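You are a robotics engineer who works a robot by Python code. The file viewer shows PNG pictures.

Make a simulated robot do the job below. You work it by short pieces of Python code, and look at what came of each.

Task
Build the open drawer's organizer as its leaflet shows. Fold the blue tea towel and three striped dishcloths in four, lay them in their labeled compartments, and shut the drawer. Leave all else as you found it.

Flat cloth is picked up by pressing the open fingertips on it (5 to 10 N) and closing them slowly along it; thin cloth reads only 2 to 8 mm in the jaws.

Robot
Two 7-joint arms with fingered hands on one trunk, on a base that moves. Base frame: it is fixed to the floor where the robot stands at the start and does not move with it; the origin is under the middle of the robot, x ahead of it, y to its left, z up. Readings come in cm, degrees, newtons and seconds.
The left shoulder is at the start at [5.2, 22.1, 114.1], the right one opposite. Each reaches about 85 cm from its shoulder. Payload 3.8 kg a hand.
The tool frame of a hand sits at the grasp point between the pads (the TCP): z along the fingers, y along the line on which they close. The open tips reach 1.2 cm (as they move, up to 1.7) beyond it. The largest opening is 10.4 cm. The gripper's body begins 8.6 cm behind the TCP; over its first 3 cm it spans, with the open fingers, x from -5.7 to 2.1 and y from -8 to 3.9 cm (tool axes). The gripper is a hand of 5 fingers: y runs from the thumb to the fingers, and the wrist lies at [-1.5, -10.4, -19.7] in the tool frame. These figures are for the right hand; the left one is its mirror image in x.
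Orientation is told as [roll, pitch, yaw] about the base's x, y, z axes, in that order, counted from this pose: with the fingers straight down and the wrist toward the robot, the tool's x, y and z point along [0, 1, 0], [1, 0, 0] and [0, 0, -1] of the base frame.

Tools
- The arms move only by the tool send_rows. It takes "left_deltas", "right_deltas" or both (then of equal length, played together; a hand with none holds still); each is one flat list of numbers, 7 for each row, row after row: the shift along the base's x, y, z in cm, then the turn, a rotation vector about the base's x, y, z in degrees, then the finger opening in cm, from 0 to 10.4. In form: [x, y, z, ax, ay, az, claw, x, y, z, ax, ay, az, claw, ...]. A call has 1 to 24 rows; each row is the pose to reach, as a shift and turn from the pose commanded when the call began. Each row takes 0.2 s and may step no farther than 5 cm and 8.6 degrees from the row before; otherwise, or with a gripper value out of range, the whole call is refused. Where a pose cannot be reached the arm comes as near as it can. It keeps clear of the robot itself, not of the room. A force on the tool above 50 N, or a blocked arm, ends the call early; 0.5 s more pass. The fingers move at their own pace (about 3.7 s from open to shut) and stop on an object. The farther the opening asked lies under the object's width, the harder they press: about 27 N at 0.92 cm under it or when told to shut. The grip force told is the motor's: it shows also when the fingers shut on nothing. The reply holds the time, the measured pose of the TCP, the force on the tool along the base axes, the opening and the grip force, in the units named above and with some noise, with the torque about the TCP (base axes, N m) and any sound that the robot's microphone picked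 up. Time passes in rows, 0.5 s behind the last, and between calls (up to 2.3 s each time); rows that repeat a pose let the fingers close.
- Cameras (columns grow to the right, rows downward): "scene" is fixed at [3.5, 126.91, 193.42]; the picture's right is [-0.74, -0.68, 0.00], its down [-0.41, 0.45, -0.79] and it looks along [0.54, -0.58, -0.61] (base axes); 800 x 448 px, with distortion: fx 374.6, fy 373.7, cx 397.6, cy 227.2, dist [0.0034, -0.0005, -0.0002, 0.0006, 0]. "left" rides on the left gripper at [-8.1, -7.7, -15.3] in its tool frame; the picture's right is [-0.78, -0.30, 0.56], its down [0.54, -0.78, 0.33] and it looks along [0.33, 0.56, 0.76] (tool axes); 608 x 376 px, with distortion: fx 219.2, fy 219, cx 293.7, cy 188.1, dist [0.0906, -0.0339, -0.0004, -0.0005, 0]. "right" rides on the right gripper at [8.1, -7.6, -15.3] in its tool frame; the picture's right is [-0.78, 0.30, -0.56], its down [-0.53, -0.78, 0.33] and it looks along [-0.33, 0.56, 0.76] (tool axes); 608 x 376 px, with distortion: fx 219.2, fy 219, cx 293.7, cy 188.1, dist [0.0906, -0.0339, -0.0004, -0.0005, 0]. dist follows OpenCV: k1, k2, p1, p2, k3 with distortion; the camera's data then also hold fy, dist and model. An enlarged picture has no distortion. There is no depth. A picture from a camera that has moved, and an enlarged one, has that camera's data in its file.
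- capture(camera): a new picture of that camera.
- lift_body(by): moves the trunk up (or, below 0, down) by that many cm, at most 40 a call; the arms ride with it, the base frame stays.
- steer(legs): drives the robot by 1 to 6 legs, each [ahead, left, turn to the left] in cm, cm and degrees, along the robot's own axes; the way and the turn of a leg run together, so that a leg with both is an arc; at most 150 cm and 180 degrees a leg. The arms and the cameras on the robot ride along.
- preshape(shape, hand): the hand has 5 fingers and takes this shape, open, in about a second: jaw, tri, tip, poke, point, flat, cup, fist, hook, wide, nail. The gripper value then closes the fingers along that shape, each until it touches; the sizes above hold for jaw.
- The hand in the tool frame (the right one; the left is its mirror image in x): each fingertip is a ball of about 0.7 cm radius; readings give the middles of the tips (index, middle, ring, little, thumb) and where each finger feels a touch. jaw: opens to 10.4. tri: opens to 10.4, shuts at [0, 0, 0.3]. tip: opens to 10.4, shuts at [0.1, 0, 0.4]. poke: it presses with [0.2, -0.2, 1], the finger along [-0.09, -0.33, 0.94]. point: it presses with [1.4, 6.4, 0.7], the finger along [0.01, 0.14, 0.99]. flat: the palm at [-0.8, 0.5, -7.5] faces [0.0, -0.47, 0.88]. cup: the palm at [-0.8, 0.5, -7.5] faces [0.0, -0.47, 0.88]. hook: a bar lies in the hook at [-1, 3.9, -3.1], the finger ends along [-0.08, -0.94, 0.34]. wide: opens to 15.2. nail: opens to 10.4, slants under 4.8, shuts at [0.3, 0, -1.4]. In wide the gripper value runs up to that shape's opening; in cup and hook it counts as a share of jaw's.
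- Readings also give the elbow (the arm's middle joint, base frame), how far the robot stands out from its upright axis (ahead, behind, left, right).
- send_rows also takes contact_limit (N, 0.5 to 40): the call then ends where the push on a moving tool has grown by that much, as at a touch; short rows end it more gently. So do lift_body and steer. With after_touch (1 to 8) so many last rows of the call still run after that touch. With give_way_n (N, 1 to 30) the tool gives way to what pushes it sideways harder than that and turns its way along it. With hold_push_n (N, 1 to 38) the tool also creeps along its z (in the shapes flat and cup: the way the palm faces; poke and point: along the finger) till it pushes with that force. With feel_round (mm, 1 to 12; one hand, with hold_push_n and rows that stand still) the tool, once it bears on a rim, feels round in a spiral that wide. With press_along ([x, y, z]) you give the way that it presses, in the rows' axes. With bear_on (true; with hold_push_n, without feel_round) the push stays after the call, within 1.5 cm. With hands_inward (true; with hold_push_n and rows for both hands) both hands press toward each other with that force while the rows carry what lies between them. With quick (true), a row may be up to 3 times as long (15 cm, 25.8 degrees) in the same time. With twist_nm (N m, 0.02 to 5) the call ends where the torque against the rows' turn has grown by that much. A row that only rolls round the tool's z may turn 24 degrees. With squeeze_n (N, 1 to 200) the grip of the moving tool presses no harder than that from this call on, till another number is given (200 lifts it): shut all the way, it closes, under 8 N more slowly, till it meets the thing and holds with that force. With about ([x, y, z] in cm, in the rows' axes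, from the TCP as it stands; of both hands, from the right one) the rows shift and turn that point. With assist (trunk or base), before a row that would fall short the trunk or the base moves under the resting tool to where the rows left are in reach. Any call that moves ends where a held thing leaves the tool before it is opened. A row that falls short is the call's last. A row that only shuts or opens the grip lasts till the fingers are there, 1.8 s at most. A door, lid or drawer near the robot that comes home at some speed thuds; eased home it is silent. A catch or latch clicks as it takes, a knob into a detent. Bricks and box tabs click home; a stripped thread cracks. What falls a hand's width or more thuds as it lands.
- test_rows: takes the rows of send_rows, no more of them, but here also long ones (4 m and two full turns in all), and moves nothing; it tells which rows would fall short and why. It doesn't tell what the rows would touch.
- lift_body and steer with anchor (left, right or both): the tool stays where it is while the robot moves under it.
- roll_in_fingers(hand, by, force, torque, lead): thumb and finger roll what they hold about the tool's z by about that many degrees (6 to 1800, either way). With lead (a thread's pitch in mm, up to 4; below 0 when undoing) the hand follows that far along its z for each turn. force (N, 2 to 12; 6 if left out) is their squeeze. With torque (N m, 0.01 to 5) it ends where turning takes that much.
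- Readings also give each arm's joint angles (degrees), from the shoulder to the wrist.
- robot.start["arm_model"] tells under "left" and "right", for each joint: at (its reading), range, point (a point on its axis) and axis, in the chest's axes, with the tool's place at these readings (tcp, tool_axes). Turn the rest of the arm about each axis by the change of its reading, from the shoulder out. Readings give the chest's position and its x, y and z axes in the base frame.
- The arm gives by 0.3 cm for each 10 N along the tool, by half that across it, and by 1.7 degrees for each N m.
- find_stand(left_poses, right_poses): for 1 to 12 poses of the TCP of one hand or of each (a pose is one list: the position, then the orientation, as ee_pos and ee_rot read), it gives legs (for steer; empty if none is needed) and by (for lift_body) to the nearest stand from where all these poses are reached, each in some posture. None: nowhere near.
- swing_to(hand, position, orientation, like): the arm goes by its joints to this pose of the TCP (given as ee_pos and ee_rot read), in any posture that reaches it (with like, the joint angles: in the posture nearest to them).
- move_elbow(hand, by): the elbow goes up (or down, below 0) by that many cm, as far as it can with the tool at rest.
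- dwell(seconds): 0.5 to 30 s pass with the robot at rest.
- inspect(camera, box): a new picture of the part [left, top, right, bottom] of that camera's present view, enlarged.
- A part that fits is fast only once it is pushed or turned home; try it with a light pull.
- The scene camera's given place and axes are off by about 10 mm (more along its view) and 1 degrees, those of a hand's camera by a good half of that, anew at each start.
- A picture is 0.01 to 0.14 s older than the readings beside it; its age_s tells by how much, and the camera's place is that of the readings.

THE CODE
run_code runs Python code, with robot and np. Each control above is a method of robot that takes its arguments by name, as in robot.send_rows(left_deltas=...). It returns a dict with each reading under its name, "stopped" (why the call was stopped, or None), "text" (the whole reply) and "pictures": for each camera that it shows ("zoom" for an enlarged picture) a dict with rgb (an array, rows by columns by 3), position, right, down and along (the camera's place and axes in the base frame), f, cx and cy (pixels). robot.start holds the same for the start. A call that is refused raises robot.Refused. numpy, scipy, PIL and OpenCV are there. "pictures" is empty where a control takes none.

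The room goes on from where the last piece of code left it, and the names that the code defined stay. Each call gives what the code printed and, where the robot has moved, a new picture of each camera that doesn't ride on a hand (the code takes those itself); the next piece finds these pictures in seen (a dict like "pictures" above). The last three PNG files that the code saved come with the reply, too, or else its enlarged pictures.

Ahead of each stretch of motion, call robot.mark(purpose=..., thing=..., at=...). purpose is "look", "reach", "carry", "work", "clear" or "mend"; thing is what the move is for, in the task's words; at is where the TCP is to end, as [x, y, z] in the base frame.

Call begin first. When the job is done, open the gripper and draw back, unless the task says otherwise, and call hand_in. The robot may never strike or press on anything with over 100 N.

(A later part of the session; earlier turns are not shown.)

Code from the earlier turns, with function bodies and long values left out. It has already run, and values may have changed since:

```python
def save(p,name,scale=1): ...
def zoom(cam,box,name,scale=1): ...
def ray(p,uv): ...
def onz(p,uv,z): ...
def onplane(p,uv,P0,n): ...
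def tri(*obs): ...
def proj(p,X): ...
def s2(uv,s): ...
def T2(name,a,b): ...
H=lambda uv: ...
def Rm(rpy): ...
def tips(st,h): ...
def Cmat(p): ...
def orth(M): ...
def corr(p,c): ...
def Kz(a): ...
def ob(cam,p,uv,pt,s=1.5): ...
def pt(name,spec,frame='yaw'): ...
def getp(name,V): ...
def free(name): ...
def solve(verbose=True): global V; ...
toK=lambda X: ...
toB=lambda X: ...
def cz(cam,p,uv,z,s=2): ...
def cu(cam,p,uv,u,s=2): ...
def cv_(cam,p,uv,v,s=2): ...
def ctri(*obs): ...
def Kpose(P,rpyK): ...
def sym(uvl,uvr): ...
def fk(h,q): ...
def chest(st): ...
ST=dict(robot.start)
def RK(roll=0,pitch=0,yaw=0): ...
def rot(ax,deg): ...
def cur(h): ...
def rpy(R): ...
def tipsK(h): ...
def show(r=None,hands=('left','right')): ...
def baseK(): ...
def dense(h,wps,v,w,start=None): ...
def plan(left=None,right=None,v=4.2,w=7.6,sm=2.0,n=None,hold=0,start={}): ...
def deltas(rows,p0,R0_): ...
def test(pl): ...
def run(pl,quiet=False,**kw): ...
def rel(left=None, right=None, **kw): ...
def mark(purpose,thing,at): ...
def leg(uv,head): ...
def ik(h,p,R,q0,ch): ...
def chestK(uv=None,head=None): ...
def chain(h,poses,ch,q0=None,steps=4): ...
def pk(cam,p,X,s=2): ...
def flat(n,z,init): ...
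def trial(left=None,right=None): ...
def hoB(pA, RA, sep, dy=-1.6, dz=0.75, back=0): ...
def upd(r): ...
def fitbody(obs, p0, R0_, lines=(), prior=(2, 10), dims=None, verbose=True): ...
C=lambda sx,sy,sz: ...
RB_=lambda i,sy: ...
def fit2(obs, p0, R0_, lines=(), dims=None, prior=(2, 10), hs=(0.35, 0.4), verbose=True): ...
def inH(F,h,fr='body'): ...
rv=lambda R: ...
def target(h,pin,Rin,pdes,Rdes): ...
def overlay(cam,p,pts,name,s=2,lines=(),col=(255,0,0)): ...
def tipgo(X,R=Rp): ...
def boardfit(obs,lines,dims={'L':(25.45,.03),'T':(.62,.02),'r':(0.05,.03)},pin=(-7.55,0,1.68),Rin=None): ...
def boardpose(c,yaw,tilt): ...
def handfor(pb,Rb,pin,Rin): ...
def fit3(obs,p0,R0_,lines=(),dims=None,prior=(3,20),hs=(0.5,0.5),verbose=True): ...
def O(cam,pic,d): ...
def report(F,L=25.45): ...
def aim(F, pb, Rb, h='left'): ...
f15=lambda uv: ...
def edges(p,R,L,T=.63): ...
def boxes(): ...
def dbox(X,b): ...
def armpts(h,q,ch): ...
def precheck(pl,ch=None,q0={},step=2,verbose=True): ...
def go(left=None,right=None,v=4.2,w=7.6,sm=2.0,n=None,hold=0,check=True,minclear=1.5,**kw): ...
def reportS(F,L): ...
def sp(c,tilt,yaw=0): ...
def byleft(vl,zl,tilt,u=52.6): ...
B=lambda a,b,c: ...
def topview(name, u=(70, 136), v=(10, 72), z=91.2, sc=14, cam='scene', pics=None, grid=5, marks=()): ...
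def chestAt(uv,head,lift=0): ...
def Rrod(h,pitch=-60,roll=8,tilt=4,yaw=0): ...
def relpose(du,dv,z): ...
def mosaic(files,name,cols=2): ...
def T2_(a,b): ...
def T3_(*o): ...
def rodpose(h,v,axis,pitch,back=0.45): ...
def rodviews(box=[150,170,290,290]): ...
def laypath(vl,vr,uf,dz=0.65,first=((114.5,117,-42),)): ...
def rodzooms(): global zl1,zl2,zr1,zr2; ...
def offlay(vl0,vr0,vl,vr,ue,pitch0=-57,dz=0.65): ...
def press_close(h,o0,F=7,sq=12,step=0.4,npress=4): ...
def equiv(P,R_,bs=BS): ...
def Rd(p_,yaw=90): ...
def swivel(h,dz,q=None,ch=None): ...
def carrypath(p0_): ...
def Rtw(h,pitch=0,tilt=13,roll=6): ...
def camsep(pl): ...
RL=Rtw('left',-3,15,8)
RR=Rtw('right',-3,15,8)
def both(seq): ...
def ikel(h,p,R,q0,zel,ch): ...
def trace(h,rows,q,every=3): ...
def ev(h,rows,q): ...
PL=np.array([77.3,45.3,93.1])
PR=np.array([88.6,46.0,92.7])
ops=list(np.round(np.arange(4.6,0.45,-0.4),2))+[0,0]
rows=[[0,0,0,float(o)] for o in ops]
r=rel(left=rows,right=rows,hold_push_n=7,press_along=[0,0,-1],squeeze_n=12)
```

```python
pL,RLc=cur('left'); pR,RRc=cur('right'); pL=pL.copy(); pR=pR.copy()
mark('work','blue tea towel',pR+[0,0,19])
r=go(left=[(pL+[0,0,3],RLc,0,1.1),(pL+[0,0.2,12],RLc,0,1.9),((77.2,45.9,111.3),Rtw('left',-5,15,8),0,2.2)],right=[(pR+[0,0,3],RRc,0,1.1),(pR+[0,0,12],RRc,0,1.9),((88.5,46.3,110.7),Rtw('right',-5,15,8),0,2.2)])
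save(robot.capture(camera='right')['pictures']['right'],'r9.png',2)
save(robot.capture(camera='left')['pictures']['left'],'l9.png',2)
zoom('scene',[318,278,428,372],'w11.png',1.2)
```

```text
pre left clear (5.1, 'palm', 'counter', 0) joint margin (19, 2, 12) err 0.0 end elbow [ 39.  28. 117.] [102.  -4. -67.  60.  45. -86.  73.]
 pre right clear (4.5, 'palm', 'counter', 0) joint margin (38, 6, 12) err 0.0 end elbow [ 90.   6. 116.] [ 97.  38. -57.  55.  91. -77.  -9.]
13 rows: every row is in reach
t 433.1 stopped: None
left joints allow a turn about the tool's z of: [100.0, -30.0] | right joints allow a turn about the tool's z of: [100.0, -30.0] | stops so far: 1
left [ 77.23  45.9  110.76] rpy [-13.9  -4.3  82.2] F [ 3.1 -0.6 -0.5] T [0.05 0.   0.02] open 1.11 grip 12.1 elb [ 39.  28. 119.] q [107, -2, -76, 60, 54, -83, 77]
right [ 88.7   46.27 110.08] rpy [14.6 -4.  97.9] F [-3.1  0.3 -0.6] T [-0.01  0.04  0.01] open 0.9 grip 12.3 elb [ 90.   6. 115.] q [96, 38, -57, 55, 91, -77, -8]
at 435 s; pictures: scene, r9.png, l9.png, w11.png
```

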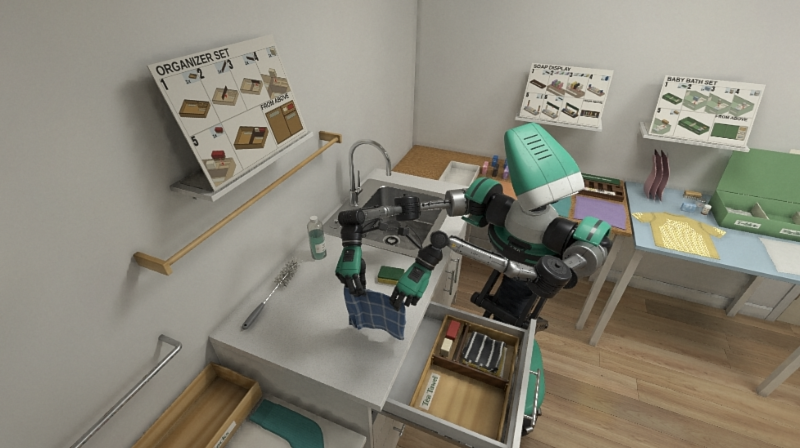

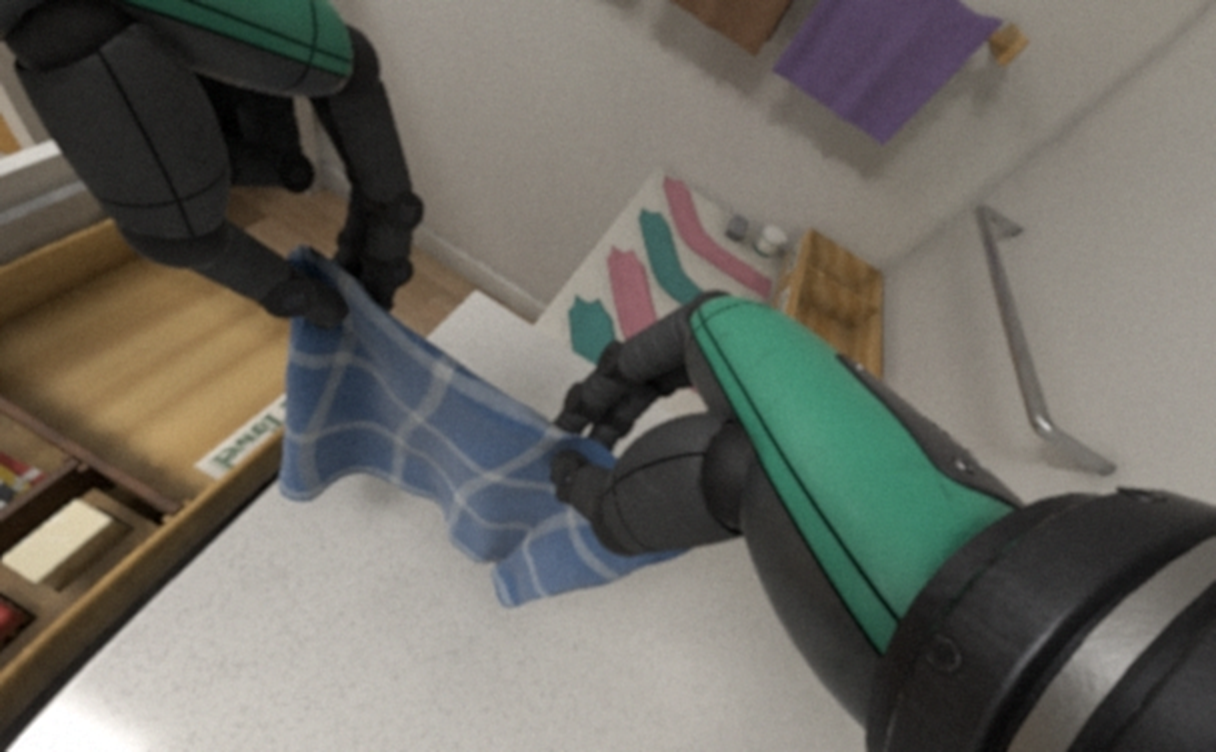

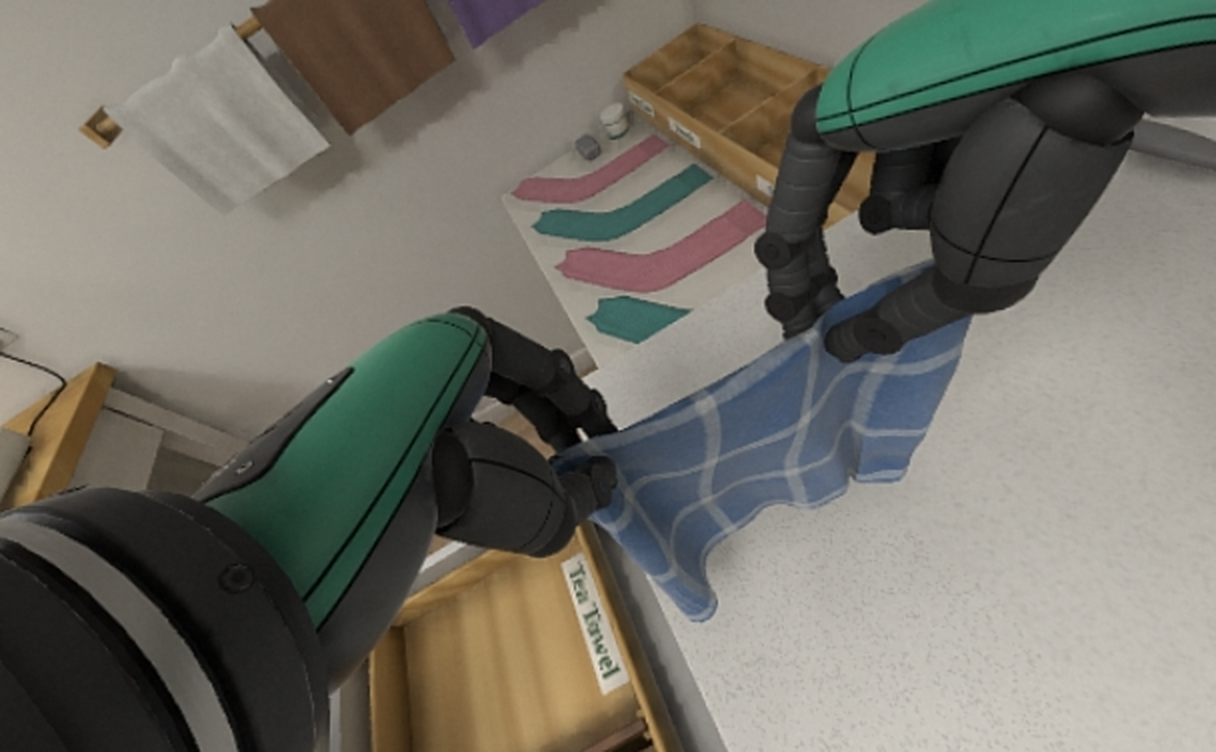

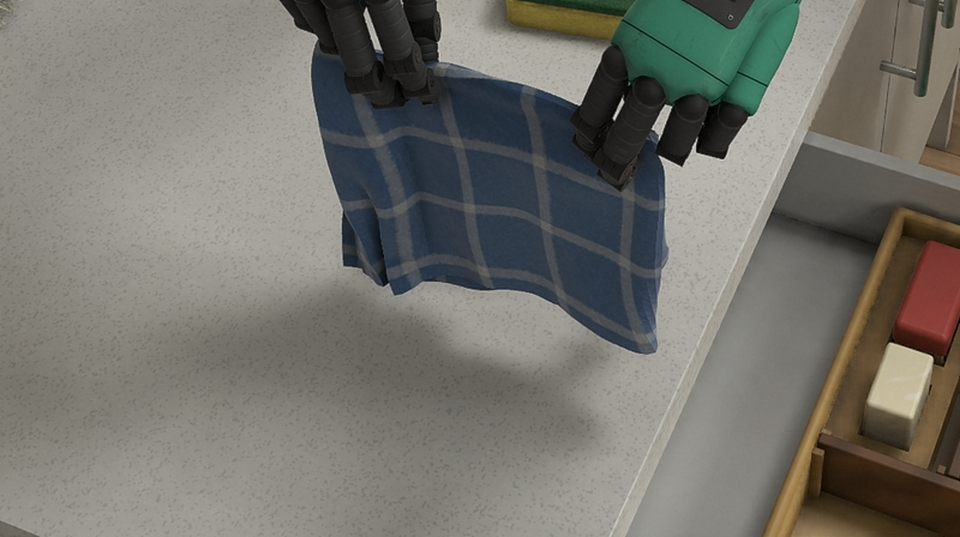

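```python
pr=robot.capture(camera='right')['pictures']['right']; plf=robot.capture(camera='left')['pictures']['left']
for n,a,b in [('near corner',(292,495),(705,615)),('far corner',(508,602),(903,478)),('mid',(400,487),(735,528)),('mid2',(458,545),(800,503))]:
    print(n,[cz('right',pr,a,z).round(1) for z in (95,96)],[cz('left',plf,b,z).round(1) for z in (95,96)])
```

```text
near corner [array([76.6, 42.5, 95. ]), array([76.9, 42.3, 96. ])] [array([76.8, 41.5, 95. ]), array([76.9, 41.4, 96. ])]
far corner [array([91.2, 43.5, 95. ]), array([91. , 43.3, 96. ])] [array([92. , 42.7, 95. ]), array([91.6, 42.5, 96. ])]
mid [array([81.2, 46. , 95. ]), array([81.4, 45.7, 96. ])] [array([81.5, 45. , 95. ]), array([81.4, 44.8, 96. ])]
mid2 [array([86.5, 44.8, 95. ]), array([86.5, 44.5, 96. ])] [array([86. , 44.4, 95. ]), array([85.8, 44.1, 96. ])]
at 435 s; pictures: none, as the robot has not moved
```

```python
ch=chestK(); d=11.15
def both(seq,dz=-0.6,dv=0.4):
    L=[];R_=[]
    for (u,v,z,pt,tl,tr,*sp) in seq:
        L.append(((u,v,z),Rtw('left',pt,tl,8),0,*sp)); R_.append(((u+d,v+dv,z+dz),Rtw('right',pt,tr,8),0,*sp))
    return L,R_
qL=np.array(ST['left_joint angles']); qR=np.array(ST['right_joint angles'])
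for V,P1,tl,tr in [(65,-30,7,21),(66,-35,7,21),(66,-42,7,21),(67,-42,7,21),(66,-35,13,15),(67,-40,13,15)]:
    seq=[(70,50,111,-12,14,16,2.8),(56,60,108,P1+8,tl+1,tr-1,3.2),(46.6,V,103,P1,tl,tr,2.8),(46.6,V,97,P1,tl,tr,2.0),(46.6,60,92,P1+5,7,21,1.6),(46.6,55,88.5,-26,6,22,1.6),(46.6,49,84,-16,6,22,1.5),(46.6,44,81,-6,6,22,1.2)]
    L,R_=both(seq); pl2=plan(left=L,right=R_)
    print(V,P1,tl,'R',ev('right',pl2['right'],qR),min(camsep(pl2)))
    print('    L',ev('left',pl2['left'],qL))
```

```text
65 -30 7 R {'clear': (2.1, 'elbow', 'counter', 33), 'j6': 26, 'jm': 21, 'err': np.float64(0.0), 'zel': 99, 'dq': 5, 'qend': array([ 60.,  27., -69.,  88.,  53., -43.,  35.])} 5.2
    L {'clear': (7.2, 'wrist', 'front', 34), 'j6': 55, 'jm': 22, 'err': np.float64(0.0), 'zel': 107, 'dq': 6, 'qend': array([ 76.,  55., -93., 118.,  24., -69.,  92.])}
66 -35 7 R {'clear': (1.0, 'elbow', 'counter', 34), 'j6': 21, 'jm': 20, 'err': np.float64(0.0), 'zel': 98, 'dq': 8, 'qend': array([ 57.,  26., -65.,  88.,  52., -45.,  32.])} 5.2
    L {'clear': (7.2, 'wrist', 'front', 35), 'j6': 53, 'jm': 22, 'err': np.float64(0.0), 'zel': 107, 'dq': 6, 'qend': array([ 77.,  55., -94., 118.,  25., -68.,  93.])}
66 -42 7 R {'clear': (-1.3, 'elbow', 'counter', 35), 'j6': 14, 'jm': 22, 'err': np.float64(0.0), 'zel': 95, 'dq': 10, 'qend': array([ 51.,  23., -56.,  88.,  48., -49.,  27.])} 5.2
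    L {'clear': (7.2, 'wrist', 'front', 35), 'j6': 54, 'jm': 22, 'err': np.float64(0.0), 'zel': 108, 'dq': 6, 'qend': array([ 79.,  55., -96., 118.,  25., -68.,  94.])}
67 -42 7 R {'clear': (-2.0, 'elbow', 'counter', 36), 'j6': 15, 'jm': 17, 'err': np.float64(0.0), 'zel': 95, 'dq': 13, 'qend': array([ 49.,  22., -54.,  88.,  47., -51.,  25.])} 5.2
    L {'clear': (7.2, 'wrist', 'front', 36), 'j6': 52, 'jm': 22, 'err': np.float64(0.0), 'zel': 108, 'dq': 6, 'qend': array([ 79.,  55., -96., 118.,  25., -68.,  94.])}
66 -35 13 R {'clear': (2.1, 'elbow', 'counter', 35), 'j6': 19, 'jm': 22, 'err': np.float64(0.0), 'zel': 99, 'dq': 5, 'qend': array([ 61.,  27., -69.,  88.,  53., -43.,  35.])} 5.1
    L {'clear': (7.2, 'wrist', 'front', 35), 'j6': 47, 'jm': 22, 'err': np.float64(0.0), 'zel': 107, 'dq': 6, 'qend': array([ 74.,  55., -91., 118.,  24., -69.,  91.])}
67 -40 13 R {'clear': (1.0, 'elbow', 'counter', 37), 'j6': 13, 'jm': 20, 'err': np.float64(0.0), 'zel': 98, 'dq': 7, 'qend': array([ 58.,  26., -65.,  88.,  52., -45.,  32.])} 5.1
    L {'clear': (7.2, 'wrist', 'front', 36), 'j6': 45, 'jm': 22, 'err': np.float64(0.0), 'zel': 107, 'dq': 6, 'qend': array([ 75.,  55., -92., 118.,  24., -69.,  92.])}
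at 435 s; pictures: none, as the robot has not moved
```

```python
V,P1,tl,tr=66.5,-33,10,18
seq=[(70,50,111,-12,14,16,2.8),(56,61,108,P1+8,tl+1,tr-1,3.2),(46.6,V,103,P1,tl,tr,2.8),(46.6,V,97,P1,tl,tr,2.0),(46.6,60,92,P1+3,7,22,1.6),(46.6,55,88.5,-25,6,23,1.6),(46.6,49,84,-16,6,23,1.5),(46.6,44,81,-6,6,23,1.2)]
L,R_=both(seq); pl2=plan(left=L,right=R_); print(camsep(pl2))
for dz in (0,1,2,3):
    q=swivel('right',dz) if dz else qR
    print(dz,q.round(0),ev('right',pl2['right'],q))
trial(left=L,right=R_)
```

```text
[5.9, 5.9, 5.9, 5.9, 5.8, 5.7, 5.5, 5.4, 5.3, 5.3, 5.2, 5.2, 5.2, 5.2, 5.1, 5.1, 5.1, 5.1, 5.2, 5.3, 5.4, 5.4, 5.5, 5.5, 5.5, 5.5, 5.5, 5.5, 5.5, 5.5, 5.5, 5.5, 5.5, 5.6, 5.6, 5.6, 5.6]
0 [ 96.  38. -57.  55.  91. -77.  -8.] {'clear': (1.5, 'elbow', 'counter', 35), 'j6': 22, 'jm': 17, 'err': np.float64(0.0), 'zel': 98, 'dq': 7, 'qend': array([ 59.,  27., -67.,  88.,  54., -43.,  33.])}
1 [ 99.  39. -64.  55.  96. -75.  -9.] {'clear': (2.6, 'fore', 'counter', 36), 'j6': 20, 'jm': 18, 'err': np.float64(0.0), 'zel': 100, 'dq': 7, 'qend': array([ 63.,  28., -73.,  88.,  56., -40.,  36.])}
2 [103.  40. -71.  55. 101. -72.  -9.] {'clear': (2.8, 'wrist', 'counter', 35), 'j6': 17, 'jm': 18, 'err': np.float64(0.0), 'zel': 101, 'dq': 8, 'qend': array([ 68.,  29., -79.,  88.,  58., -37.,  39.])}
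3 [106.  41. -77.  55. 106. -70. -10.] {'clear': (2.8, 'wrist', 'counter', 35), 'j6': 14, 'jm': 19, 'err': np.float64(0.0), 'zel': 103, 'dq': 9, 'qend': array([ 72.,  30., -85.,  88.,  59., -34.,  42.])}
every row is in reach
at 435 s; pictures: scene
```

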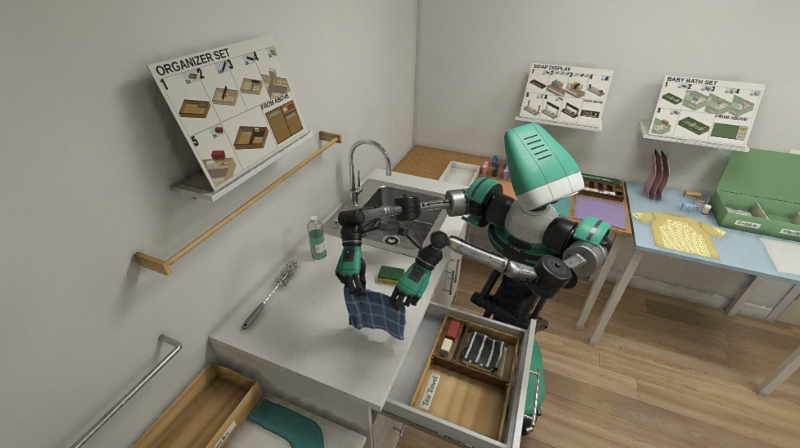

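```python
mark('carry','blue tea towel',(57.7,44.4,80.4))
r=go(left=L[:4],right=R_[:4])
save(robot.capture(camera='right')['pictures']['right'],'r10.png',2)
save(robot.capture(camera='left')['pictures']['left'],'l10.png',2)
zoom('scene',[380,320,540,448],'w12.png',1.2)
qL=np.array(ST['left_joint angles']); qR=np.array(ST['right_joint angles']); ch=chestK()
pl2=plan(left=L[4:],right=R_[4:]); print(ev('right',pl2['right'],qR))
```

```text
pre left clear (12.9, 'palm', 'front', 17) joint margin (22, 2, 0) err 0.0 end elbow [ 13.  29. 111.] [ 87.  49. -86.  90.  16. -48.  82.]
 pre right clear (11.6, 'palm', 'counter', 17) joint margin (16, 2, 16) err 0.0 end elbow [ 70.  16. 108.] [ 83.  -7. -60.  27.  80. -22. -16.]
18 rows: every row is in reach
t 439.5 stopped: None
left joints allow a turn about the tool's z of: [40.0, -120.0] | right joints allow a turn about the tool's z of: [0.0, 0.0] | stops so far: 1
left [46.68 66.51 97.02] rpy [ -4.8 -32.9  80.1] F [ 4.2 -0.7 -0.2] T [ 0.05 -0.04  0.04] open 1.11 grip 11.7 elb [ 13.  29. 111.] q [88, 49, -86, 90, 16, -48, 82]
right [57.63 66.82 96.37] rpy [ 12.8 -32.4  99.5] F [-4.5  0.2 -0.7] T [ 0.03 -0.    0.03] open 0.87 grip 11.8 elb [ 71.  17. 109.] q [87, -5, -75, 28, 94, -18, -14]
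{'clear': (2.8, 'wrist', 'counter', 19), 'j6': 15, 'jm': 19, 'err': np.float64(0.0), 'zel': 103, 'dq': 9, 'qend': array([ 71.,  30., -83.,  88.,  59., -35.,  42.])}
at 441 s; pictures: scene, r10.png, l10.png, w12.png
```

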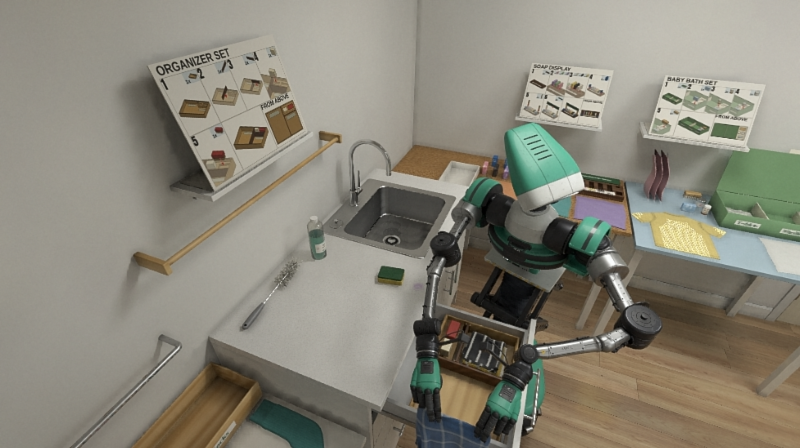

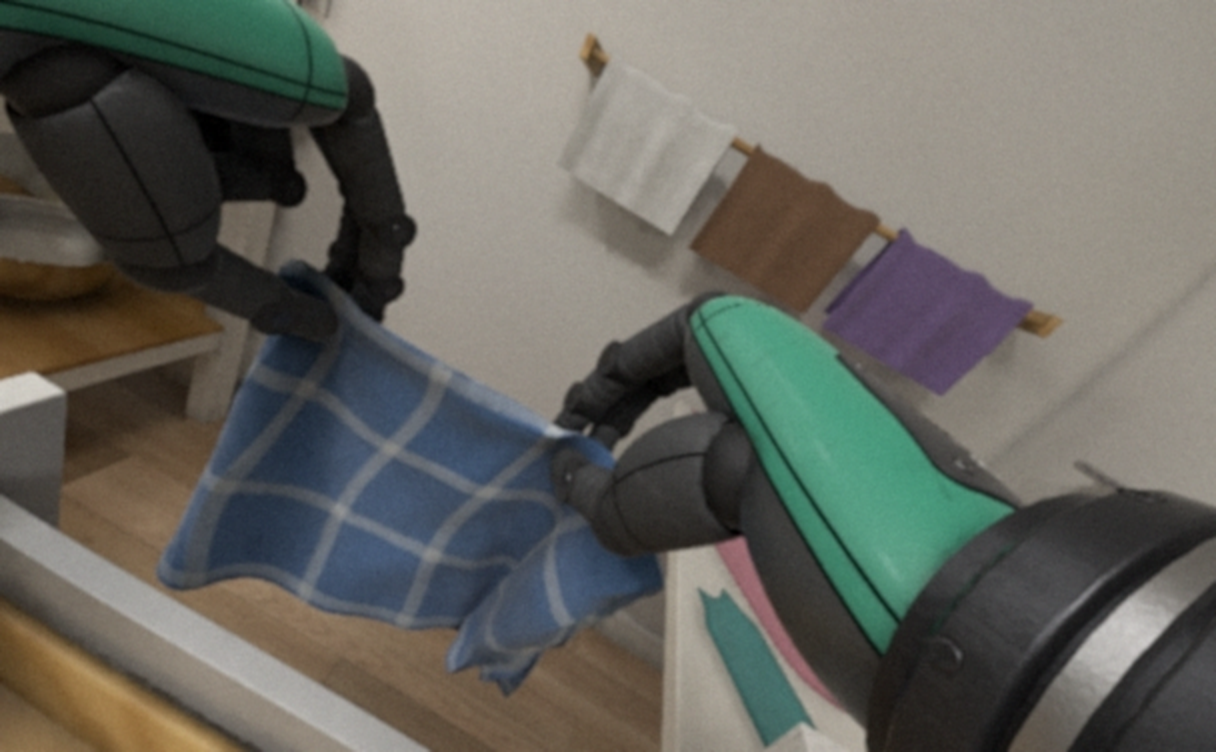

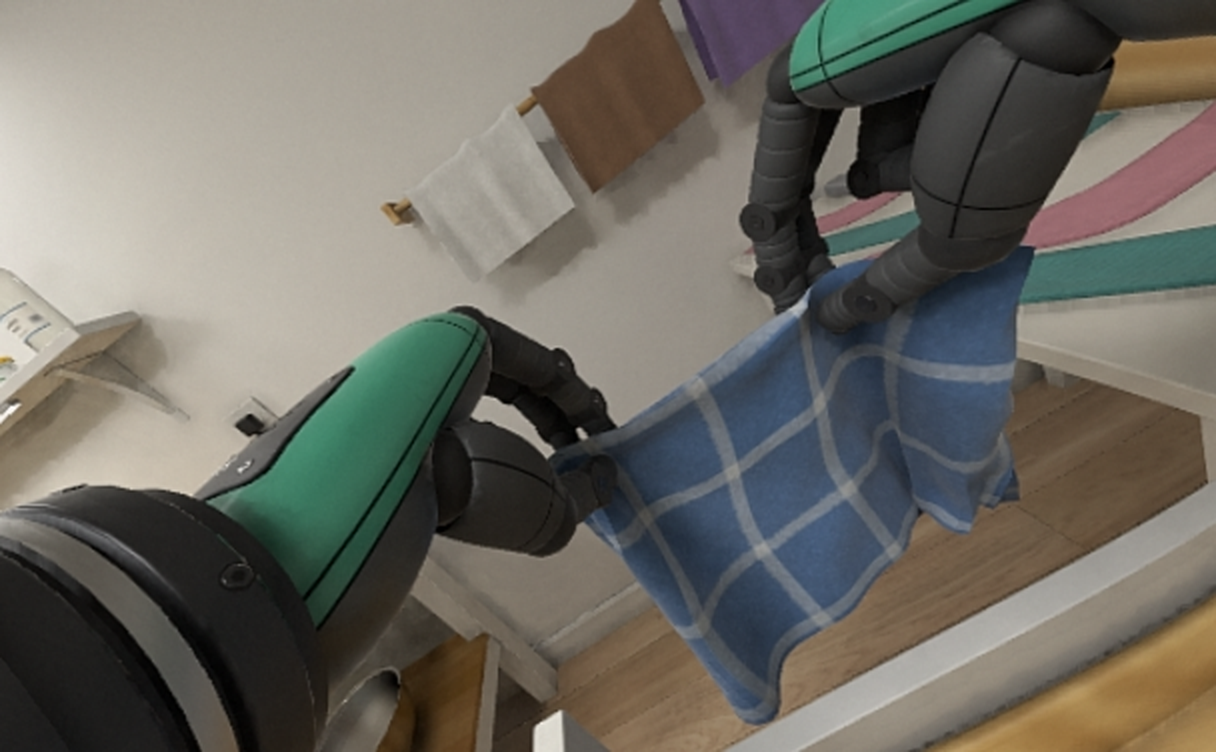

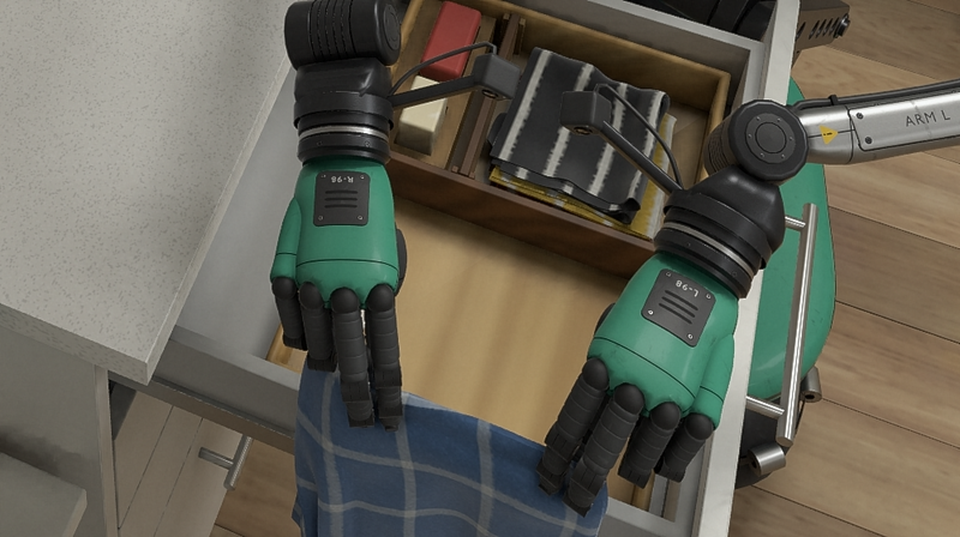

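```python
d=10.85
seq=[(46.7,60,92,-30,7,22,1.6),(46.7,55,88.7,-25,6,23,1.6),(46.7,49,84.6,-16,6,23,1.5),(46.7,46,82.6,-10,6,23,1.3)]
L,R_=both(seq)
mark('carry','blue tea towel',(57.5,44,80.2))
pl2=plan(left=L,right=R_); print(ev('right',pl2['right'],qR),min(camsep(pl2))); assert test(pl2)
r=run(pl2)
save(robot.capture(camera='right')['pictures']['right'],'r11.png',2)
save(robot.capture(camera='left')['pictures']['left'],'l11.png',2)
zoom('scene',[390,330,550,448],'w13.png',1.2)
```

```text
{'clear': (3.5, 'wrist', 'counter', 18), 'j6': 15, 'jm': 19, 'err': np.float64(0.0), 'zel': 103, 'dq': 9, 'qend': array([ 72.,  29., -83.,  86.,  56., -33.,  42.])} 5.0
19 rows: every row is in reach
t 444.9 stopped: None
left joints allow a turn about the tool's z of: [50.0, -100.0] | right joints allow a turn about the tool's z of: [130.0, -10.0] | stops so far: 1
left [46.64 46.04 82.58] rpy [ -4.8 -10.2  82. ] F [ 4.3 -0.2  0.2] T [-0.   -0.01  0.01] open 0.66 grip 11.9 elb [ 10.  27. 107.] q [75, 55, -90, 118, 21, -69, 92]
right [57.6  46.48 82.01] rpy [ 21.6 -10.6  98.1] F [-4.5  0.2 -0.5] T [0.01 0.02 0.03] open 0.87 grip 11.5 elb [ 86.   7. 104.] q [75, 29, -87, 86, 56, -30, 45]
at 445 s; pictures: scene, r11.png, l11.png, w13.png
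```

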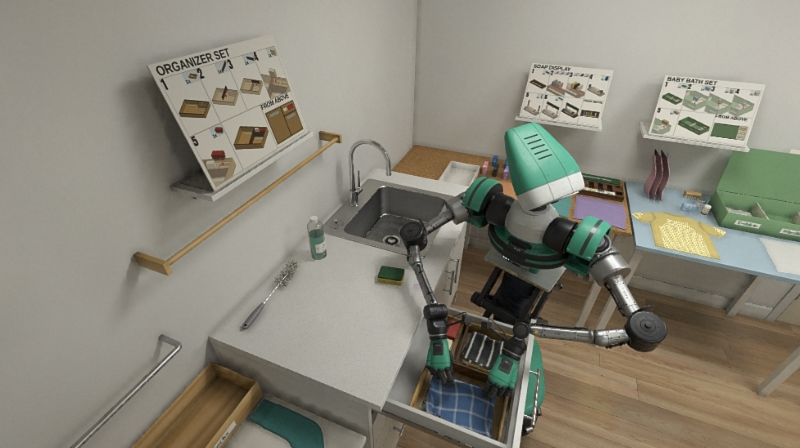

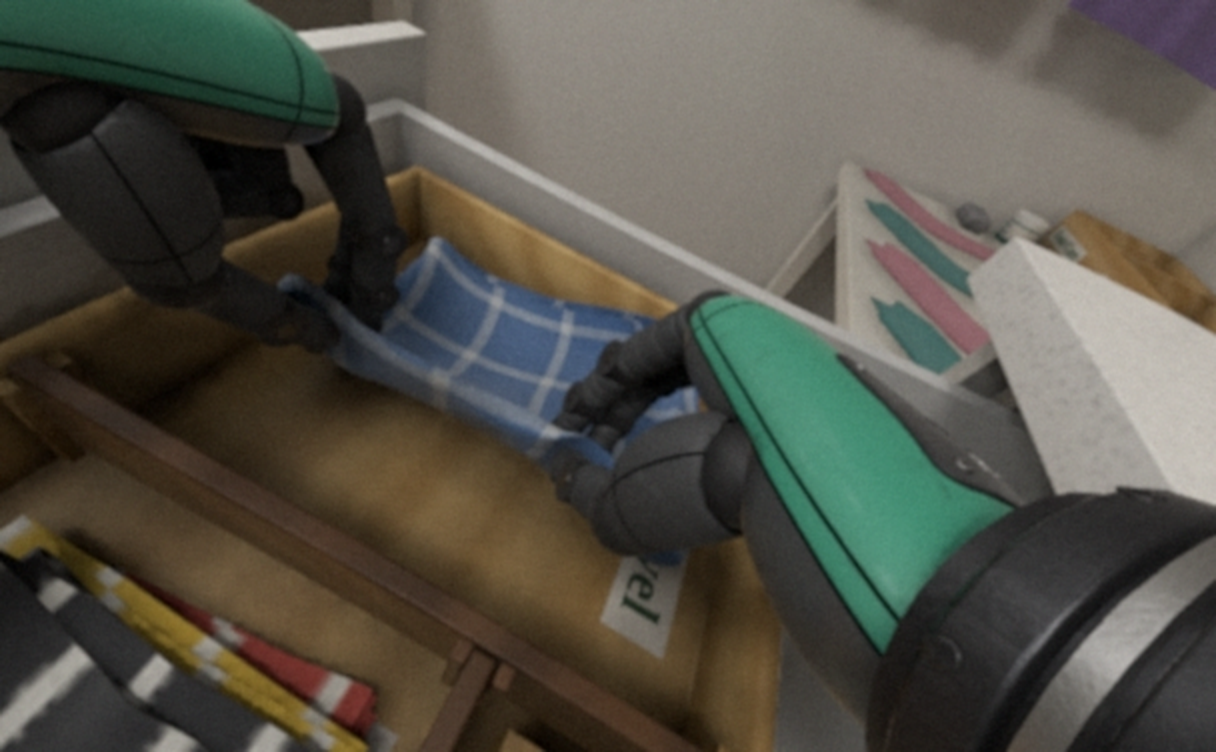

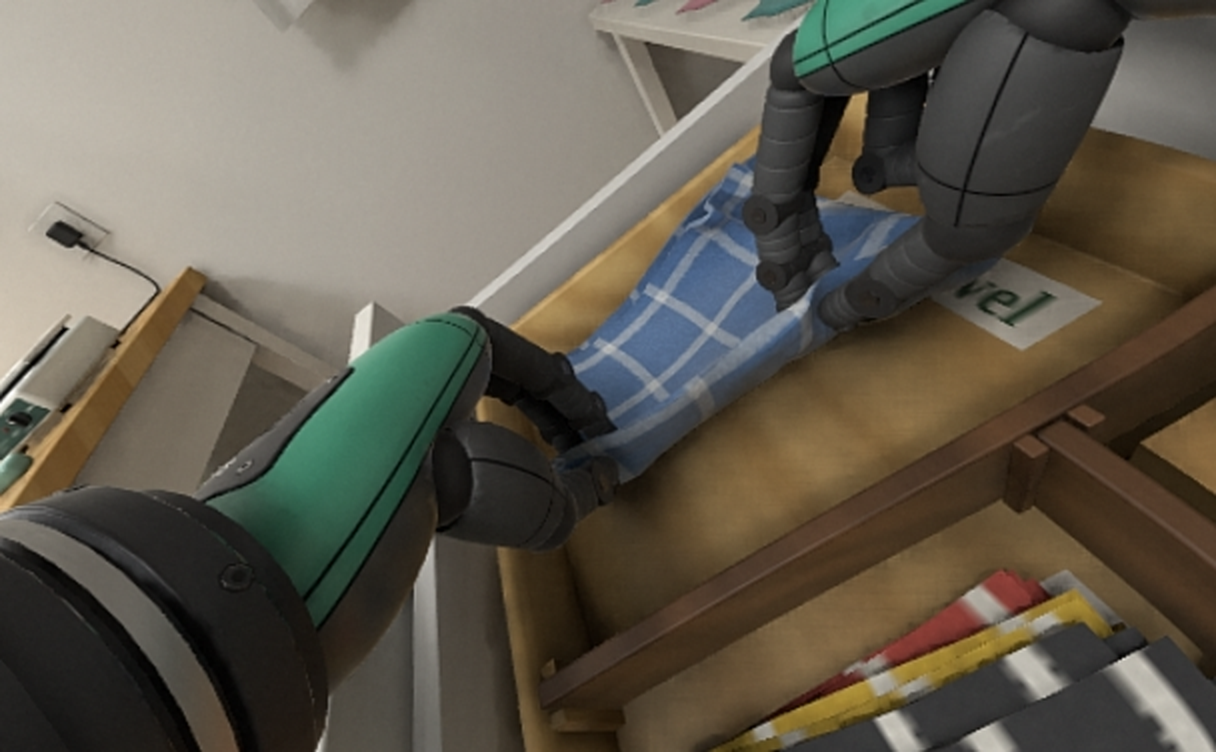

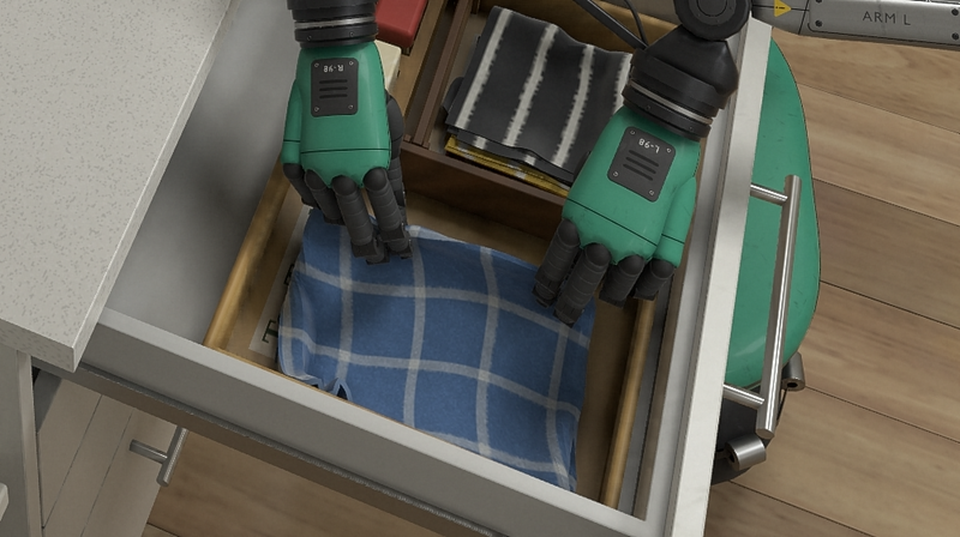

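```python
d=10.6
L,R_=both([(46.8,44.4,81.2,-4,6,22,1.0),(46.8,43.6,80.2,0,6,22,0.8)],dz=-0.5)
mark('carry','blue tea towel',R_[-1][0])
pl2=plan(left=L,right=R_); print(ev('right',pl2['right'],np.array(ST['right_joint angles'])),min(camsep(pl2))); assert test(pl2)
r=run(pl2,contact_limit=5)
save(robot.capture(camera='right')['pictures']['right'],'r12.png',2)
save(robot.capture(camera='left')['pictures']['left'],'l12.png',2)
zoom('scene',[390,330,550,448],'w14.png',1.2)
```

```text
{'clear': (3.4, 'wrist', 'counter', 0), 'j6': 30, 'jm': 51, 'err': np.float64(0.0), 'zel': 104, 'dq': 2, 'qend': array([ 76.,  28., -89.,  85.,  66., -37.,  41.])} 4.8
6 rows: every row is in reach
t 446.9 stopped: None
left joints allow a turn about the tool's z of: [50.0, -110.0] | right joints allow a turn about the tool's z of: [120.0, -10.0] | stops so far: 1
left [46.72 43.59 80.16] rpy [-5.9  0.  82.1] F [1.7 0.2 0.1] T [-0.02 -0.01 -0.02] open 0.66 grip 12.1 elb [ 10.  27. 107.] q [74, 54, -89, 116, 32, -68, 88]
right [57.49 43.96 79.62] rpy [21.8  0.4 97.9] F [-1.8  0.4 -0.4] T [-0.    0.02  0.04] open 0.87 grip 11.8 elb [ 86.   8. 105.] q [77, 28, -90, 84, 67, -37, 42]
at 447 s; pictures: scene, r12.png, l12.png, w14.png
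```

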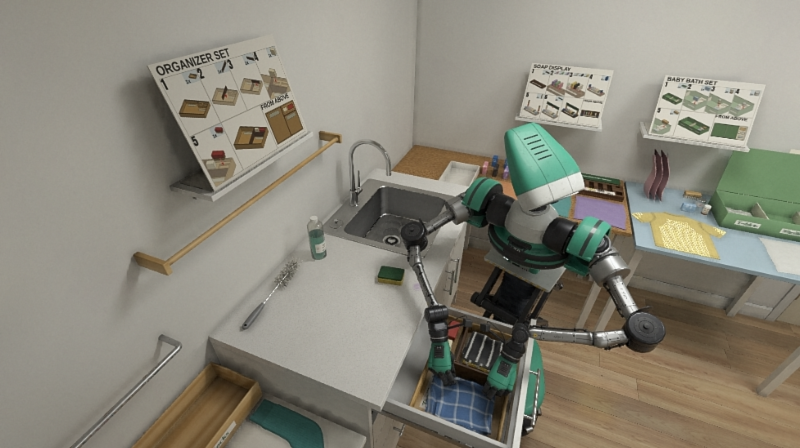

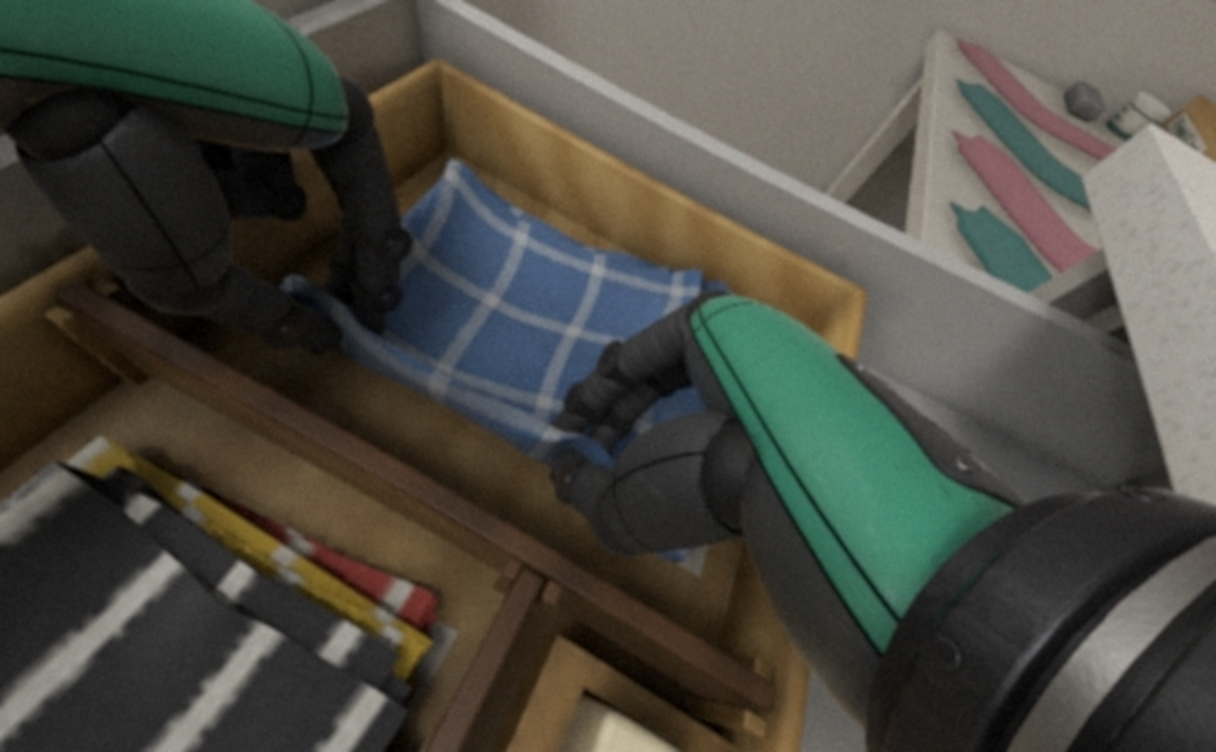

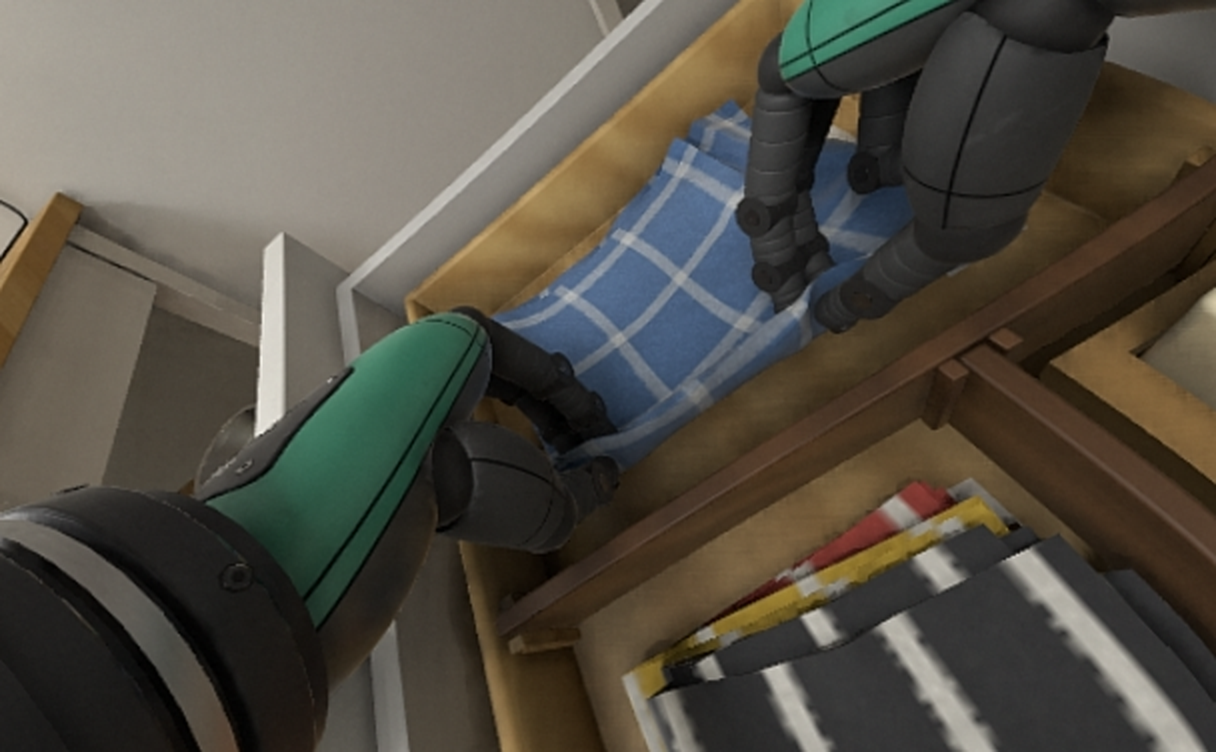

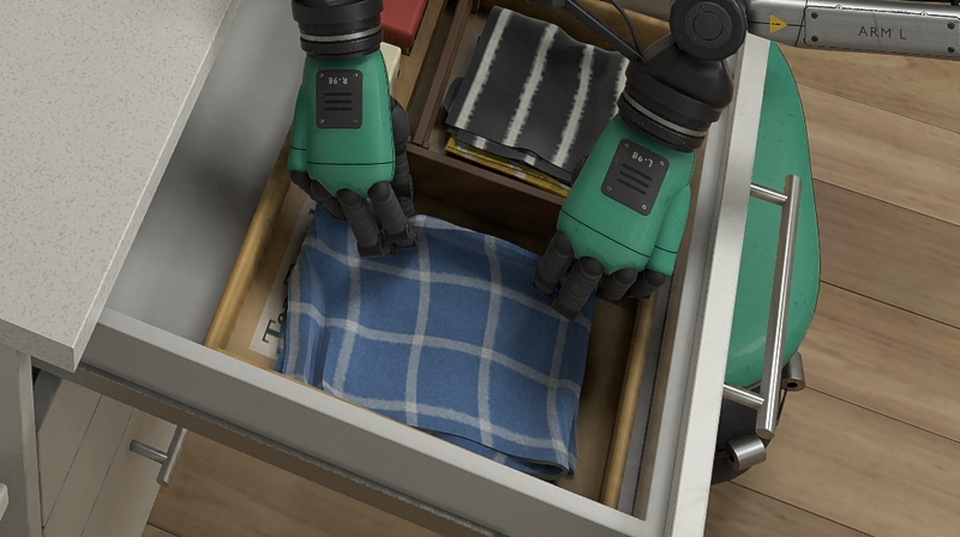

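```python
mark('clear','blue tea towel',(57.5,43.5,90))
rows=[[0,0,0,1.6],[0,0,0,2.2],[0,0,0.1,2.2],[0,-0.2,0.7,2.2],[0,-0.7,1.5,2.2],[0,-1.1,3.0,2.4],[0,-1.0,5.8,2.6],[0,-0.6,8.6,2.6],[0,-0.5,10,2.6]]
r=rel(left=rows,right=rows)
save(robot.capture(camera='right')['pictures']['right'],'r13.png',2)
save(robot.capture(camera='left')['pictures']['left'],'l13.png',2)
zoom('scene',[400,345,530,448],'w15.png',1.3)
```

```text
t 450.4 stopped: None
left joints allow a turn about the tool's z of: [230.0, -100.0] | right joints allow a turn about the tool's z of: [130.0, -100.0] | stops so far: 1
left [46.66 43.12 90.15] rpy [-5.8 -0.1 82. ] F [ 0.2  0.1 -0.2] T [-0.02  0.02  0.  ] open 2.49 grip 0.0 elb [  9.  27. 111.] q [85, 58, -84, 123, 45, -77, 83]
right [57.5  43.46 89.65] rpy [21.7  0.3 97.9] F [-0.1  0.1 -0.5] T [0.01 0.03 0.02] open 2.73 grip 0.1 elb [ 87.   8. 109.] q [86, 31, -86, 93, 72, -47, 45]
at 450 s; pictures: scene, r13.png, l13.png, w15.png
```

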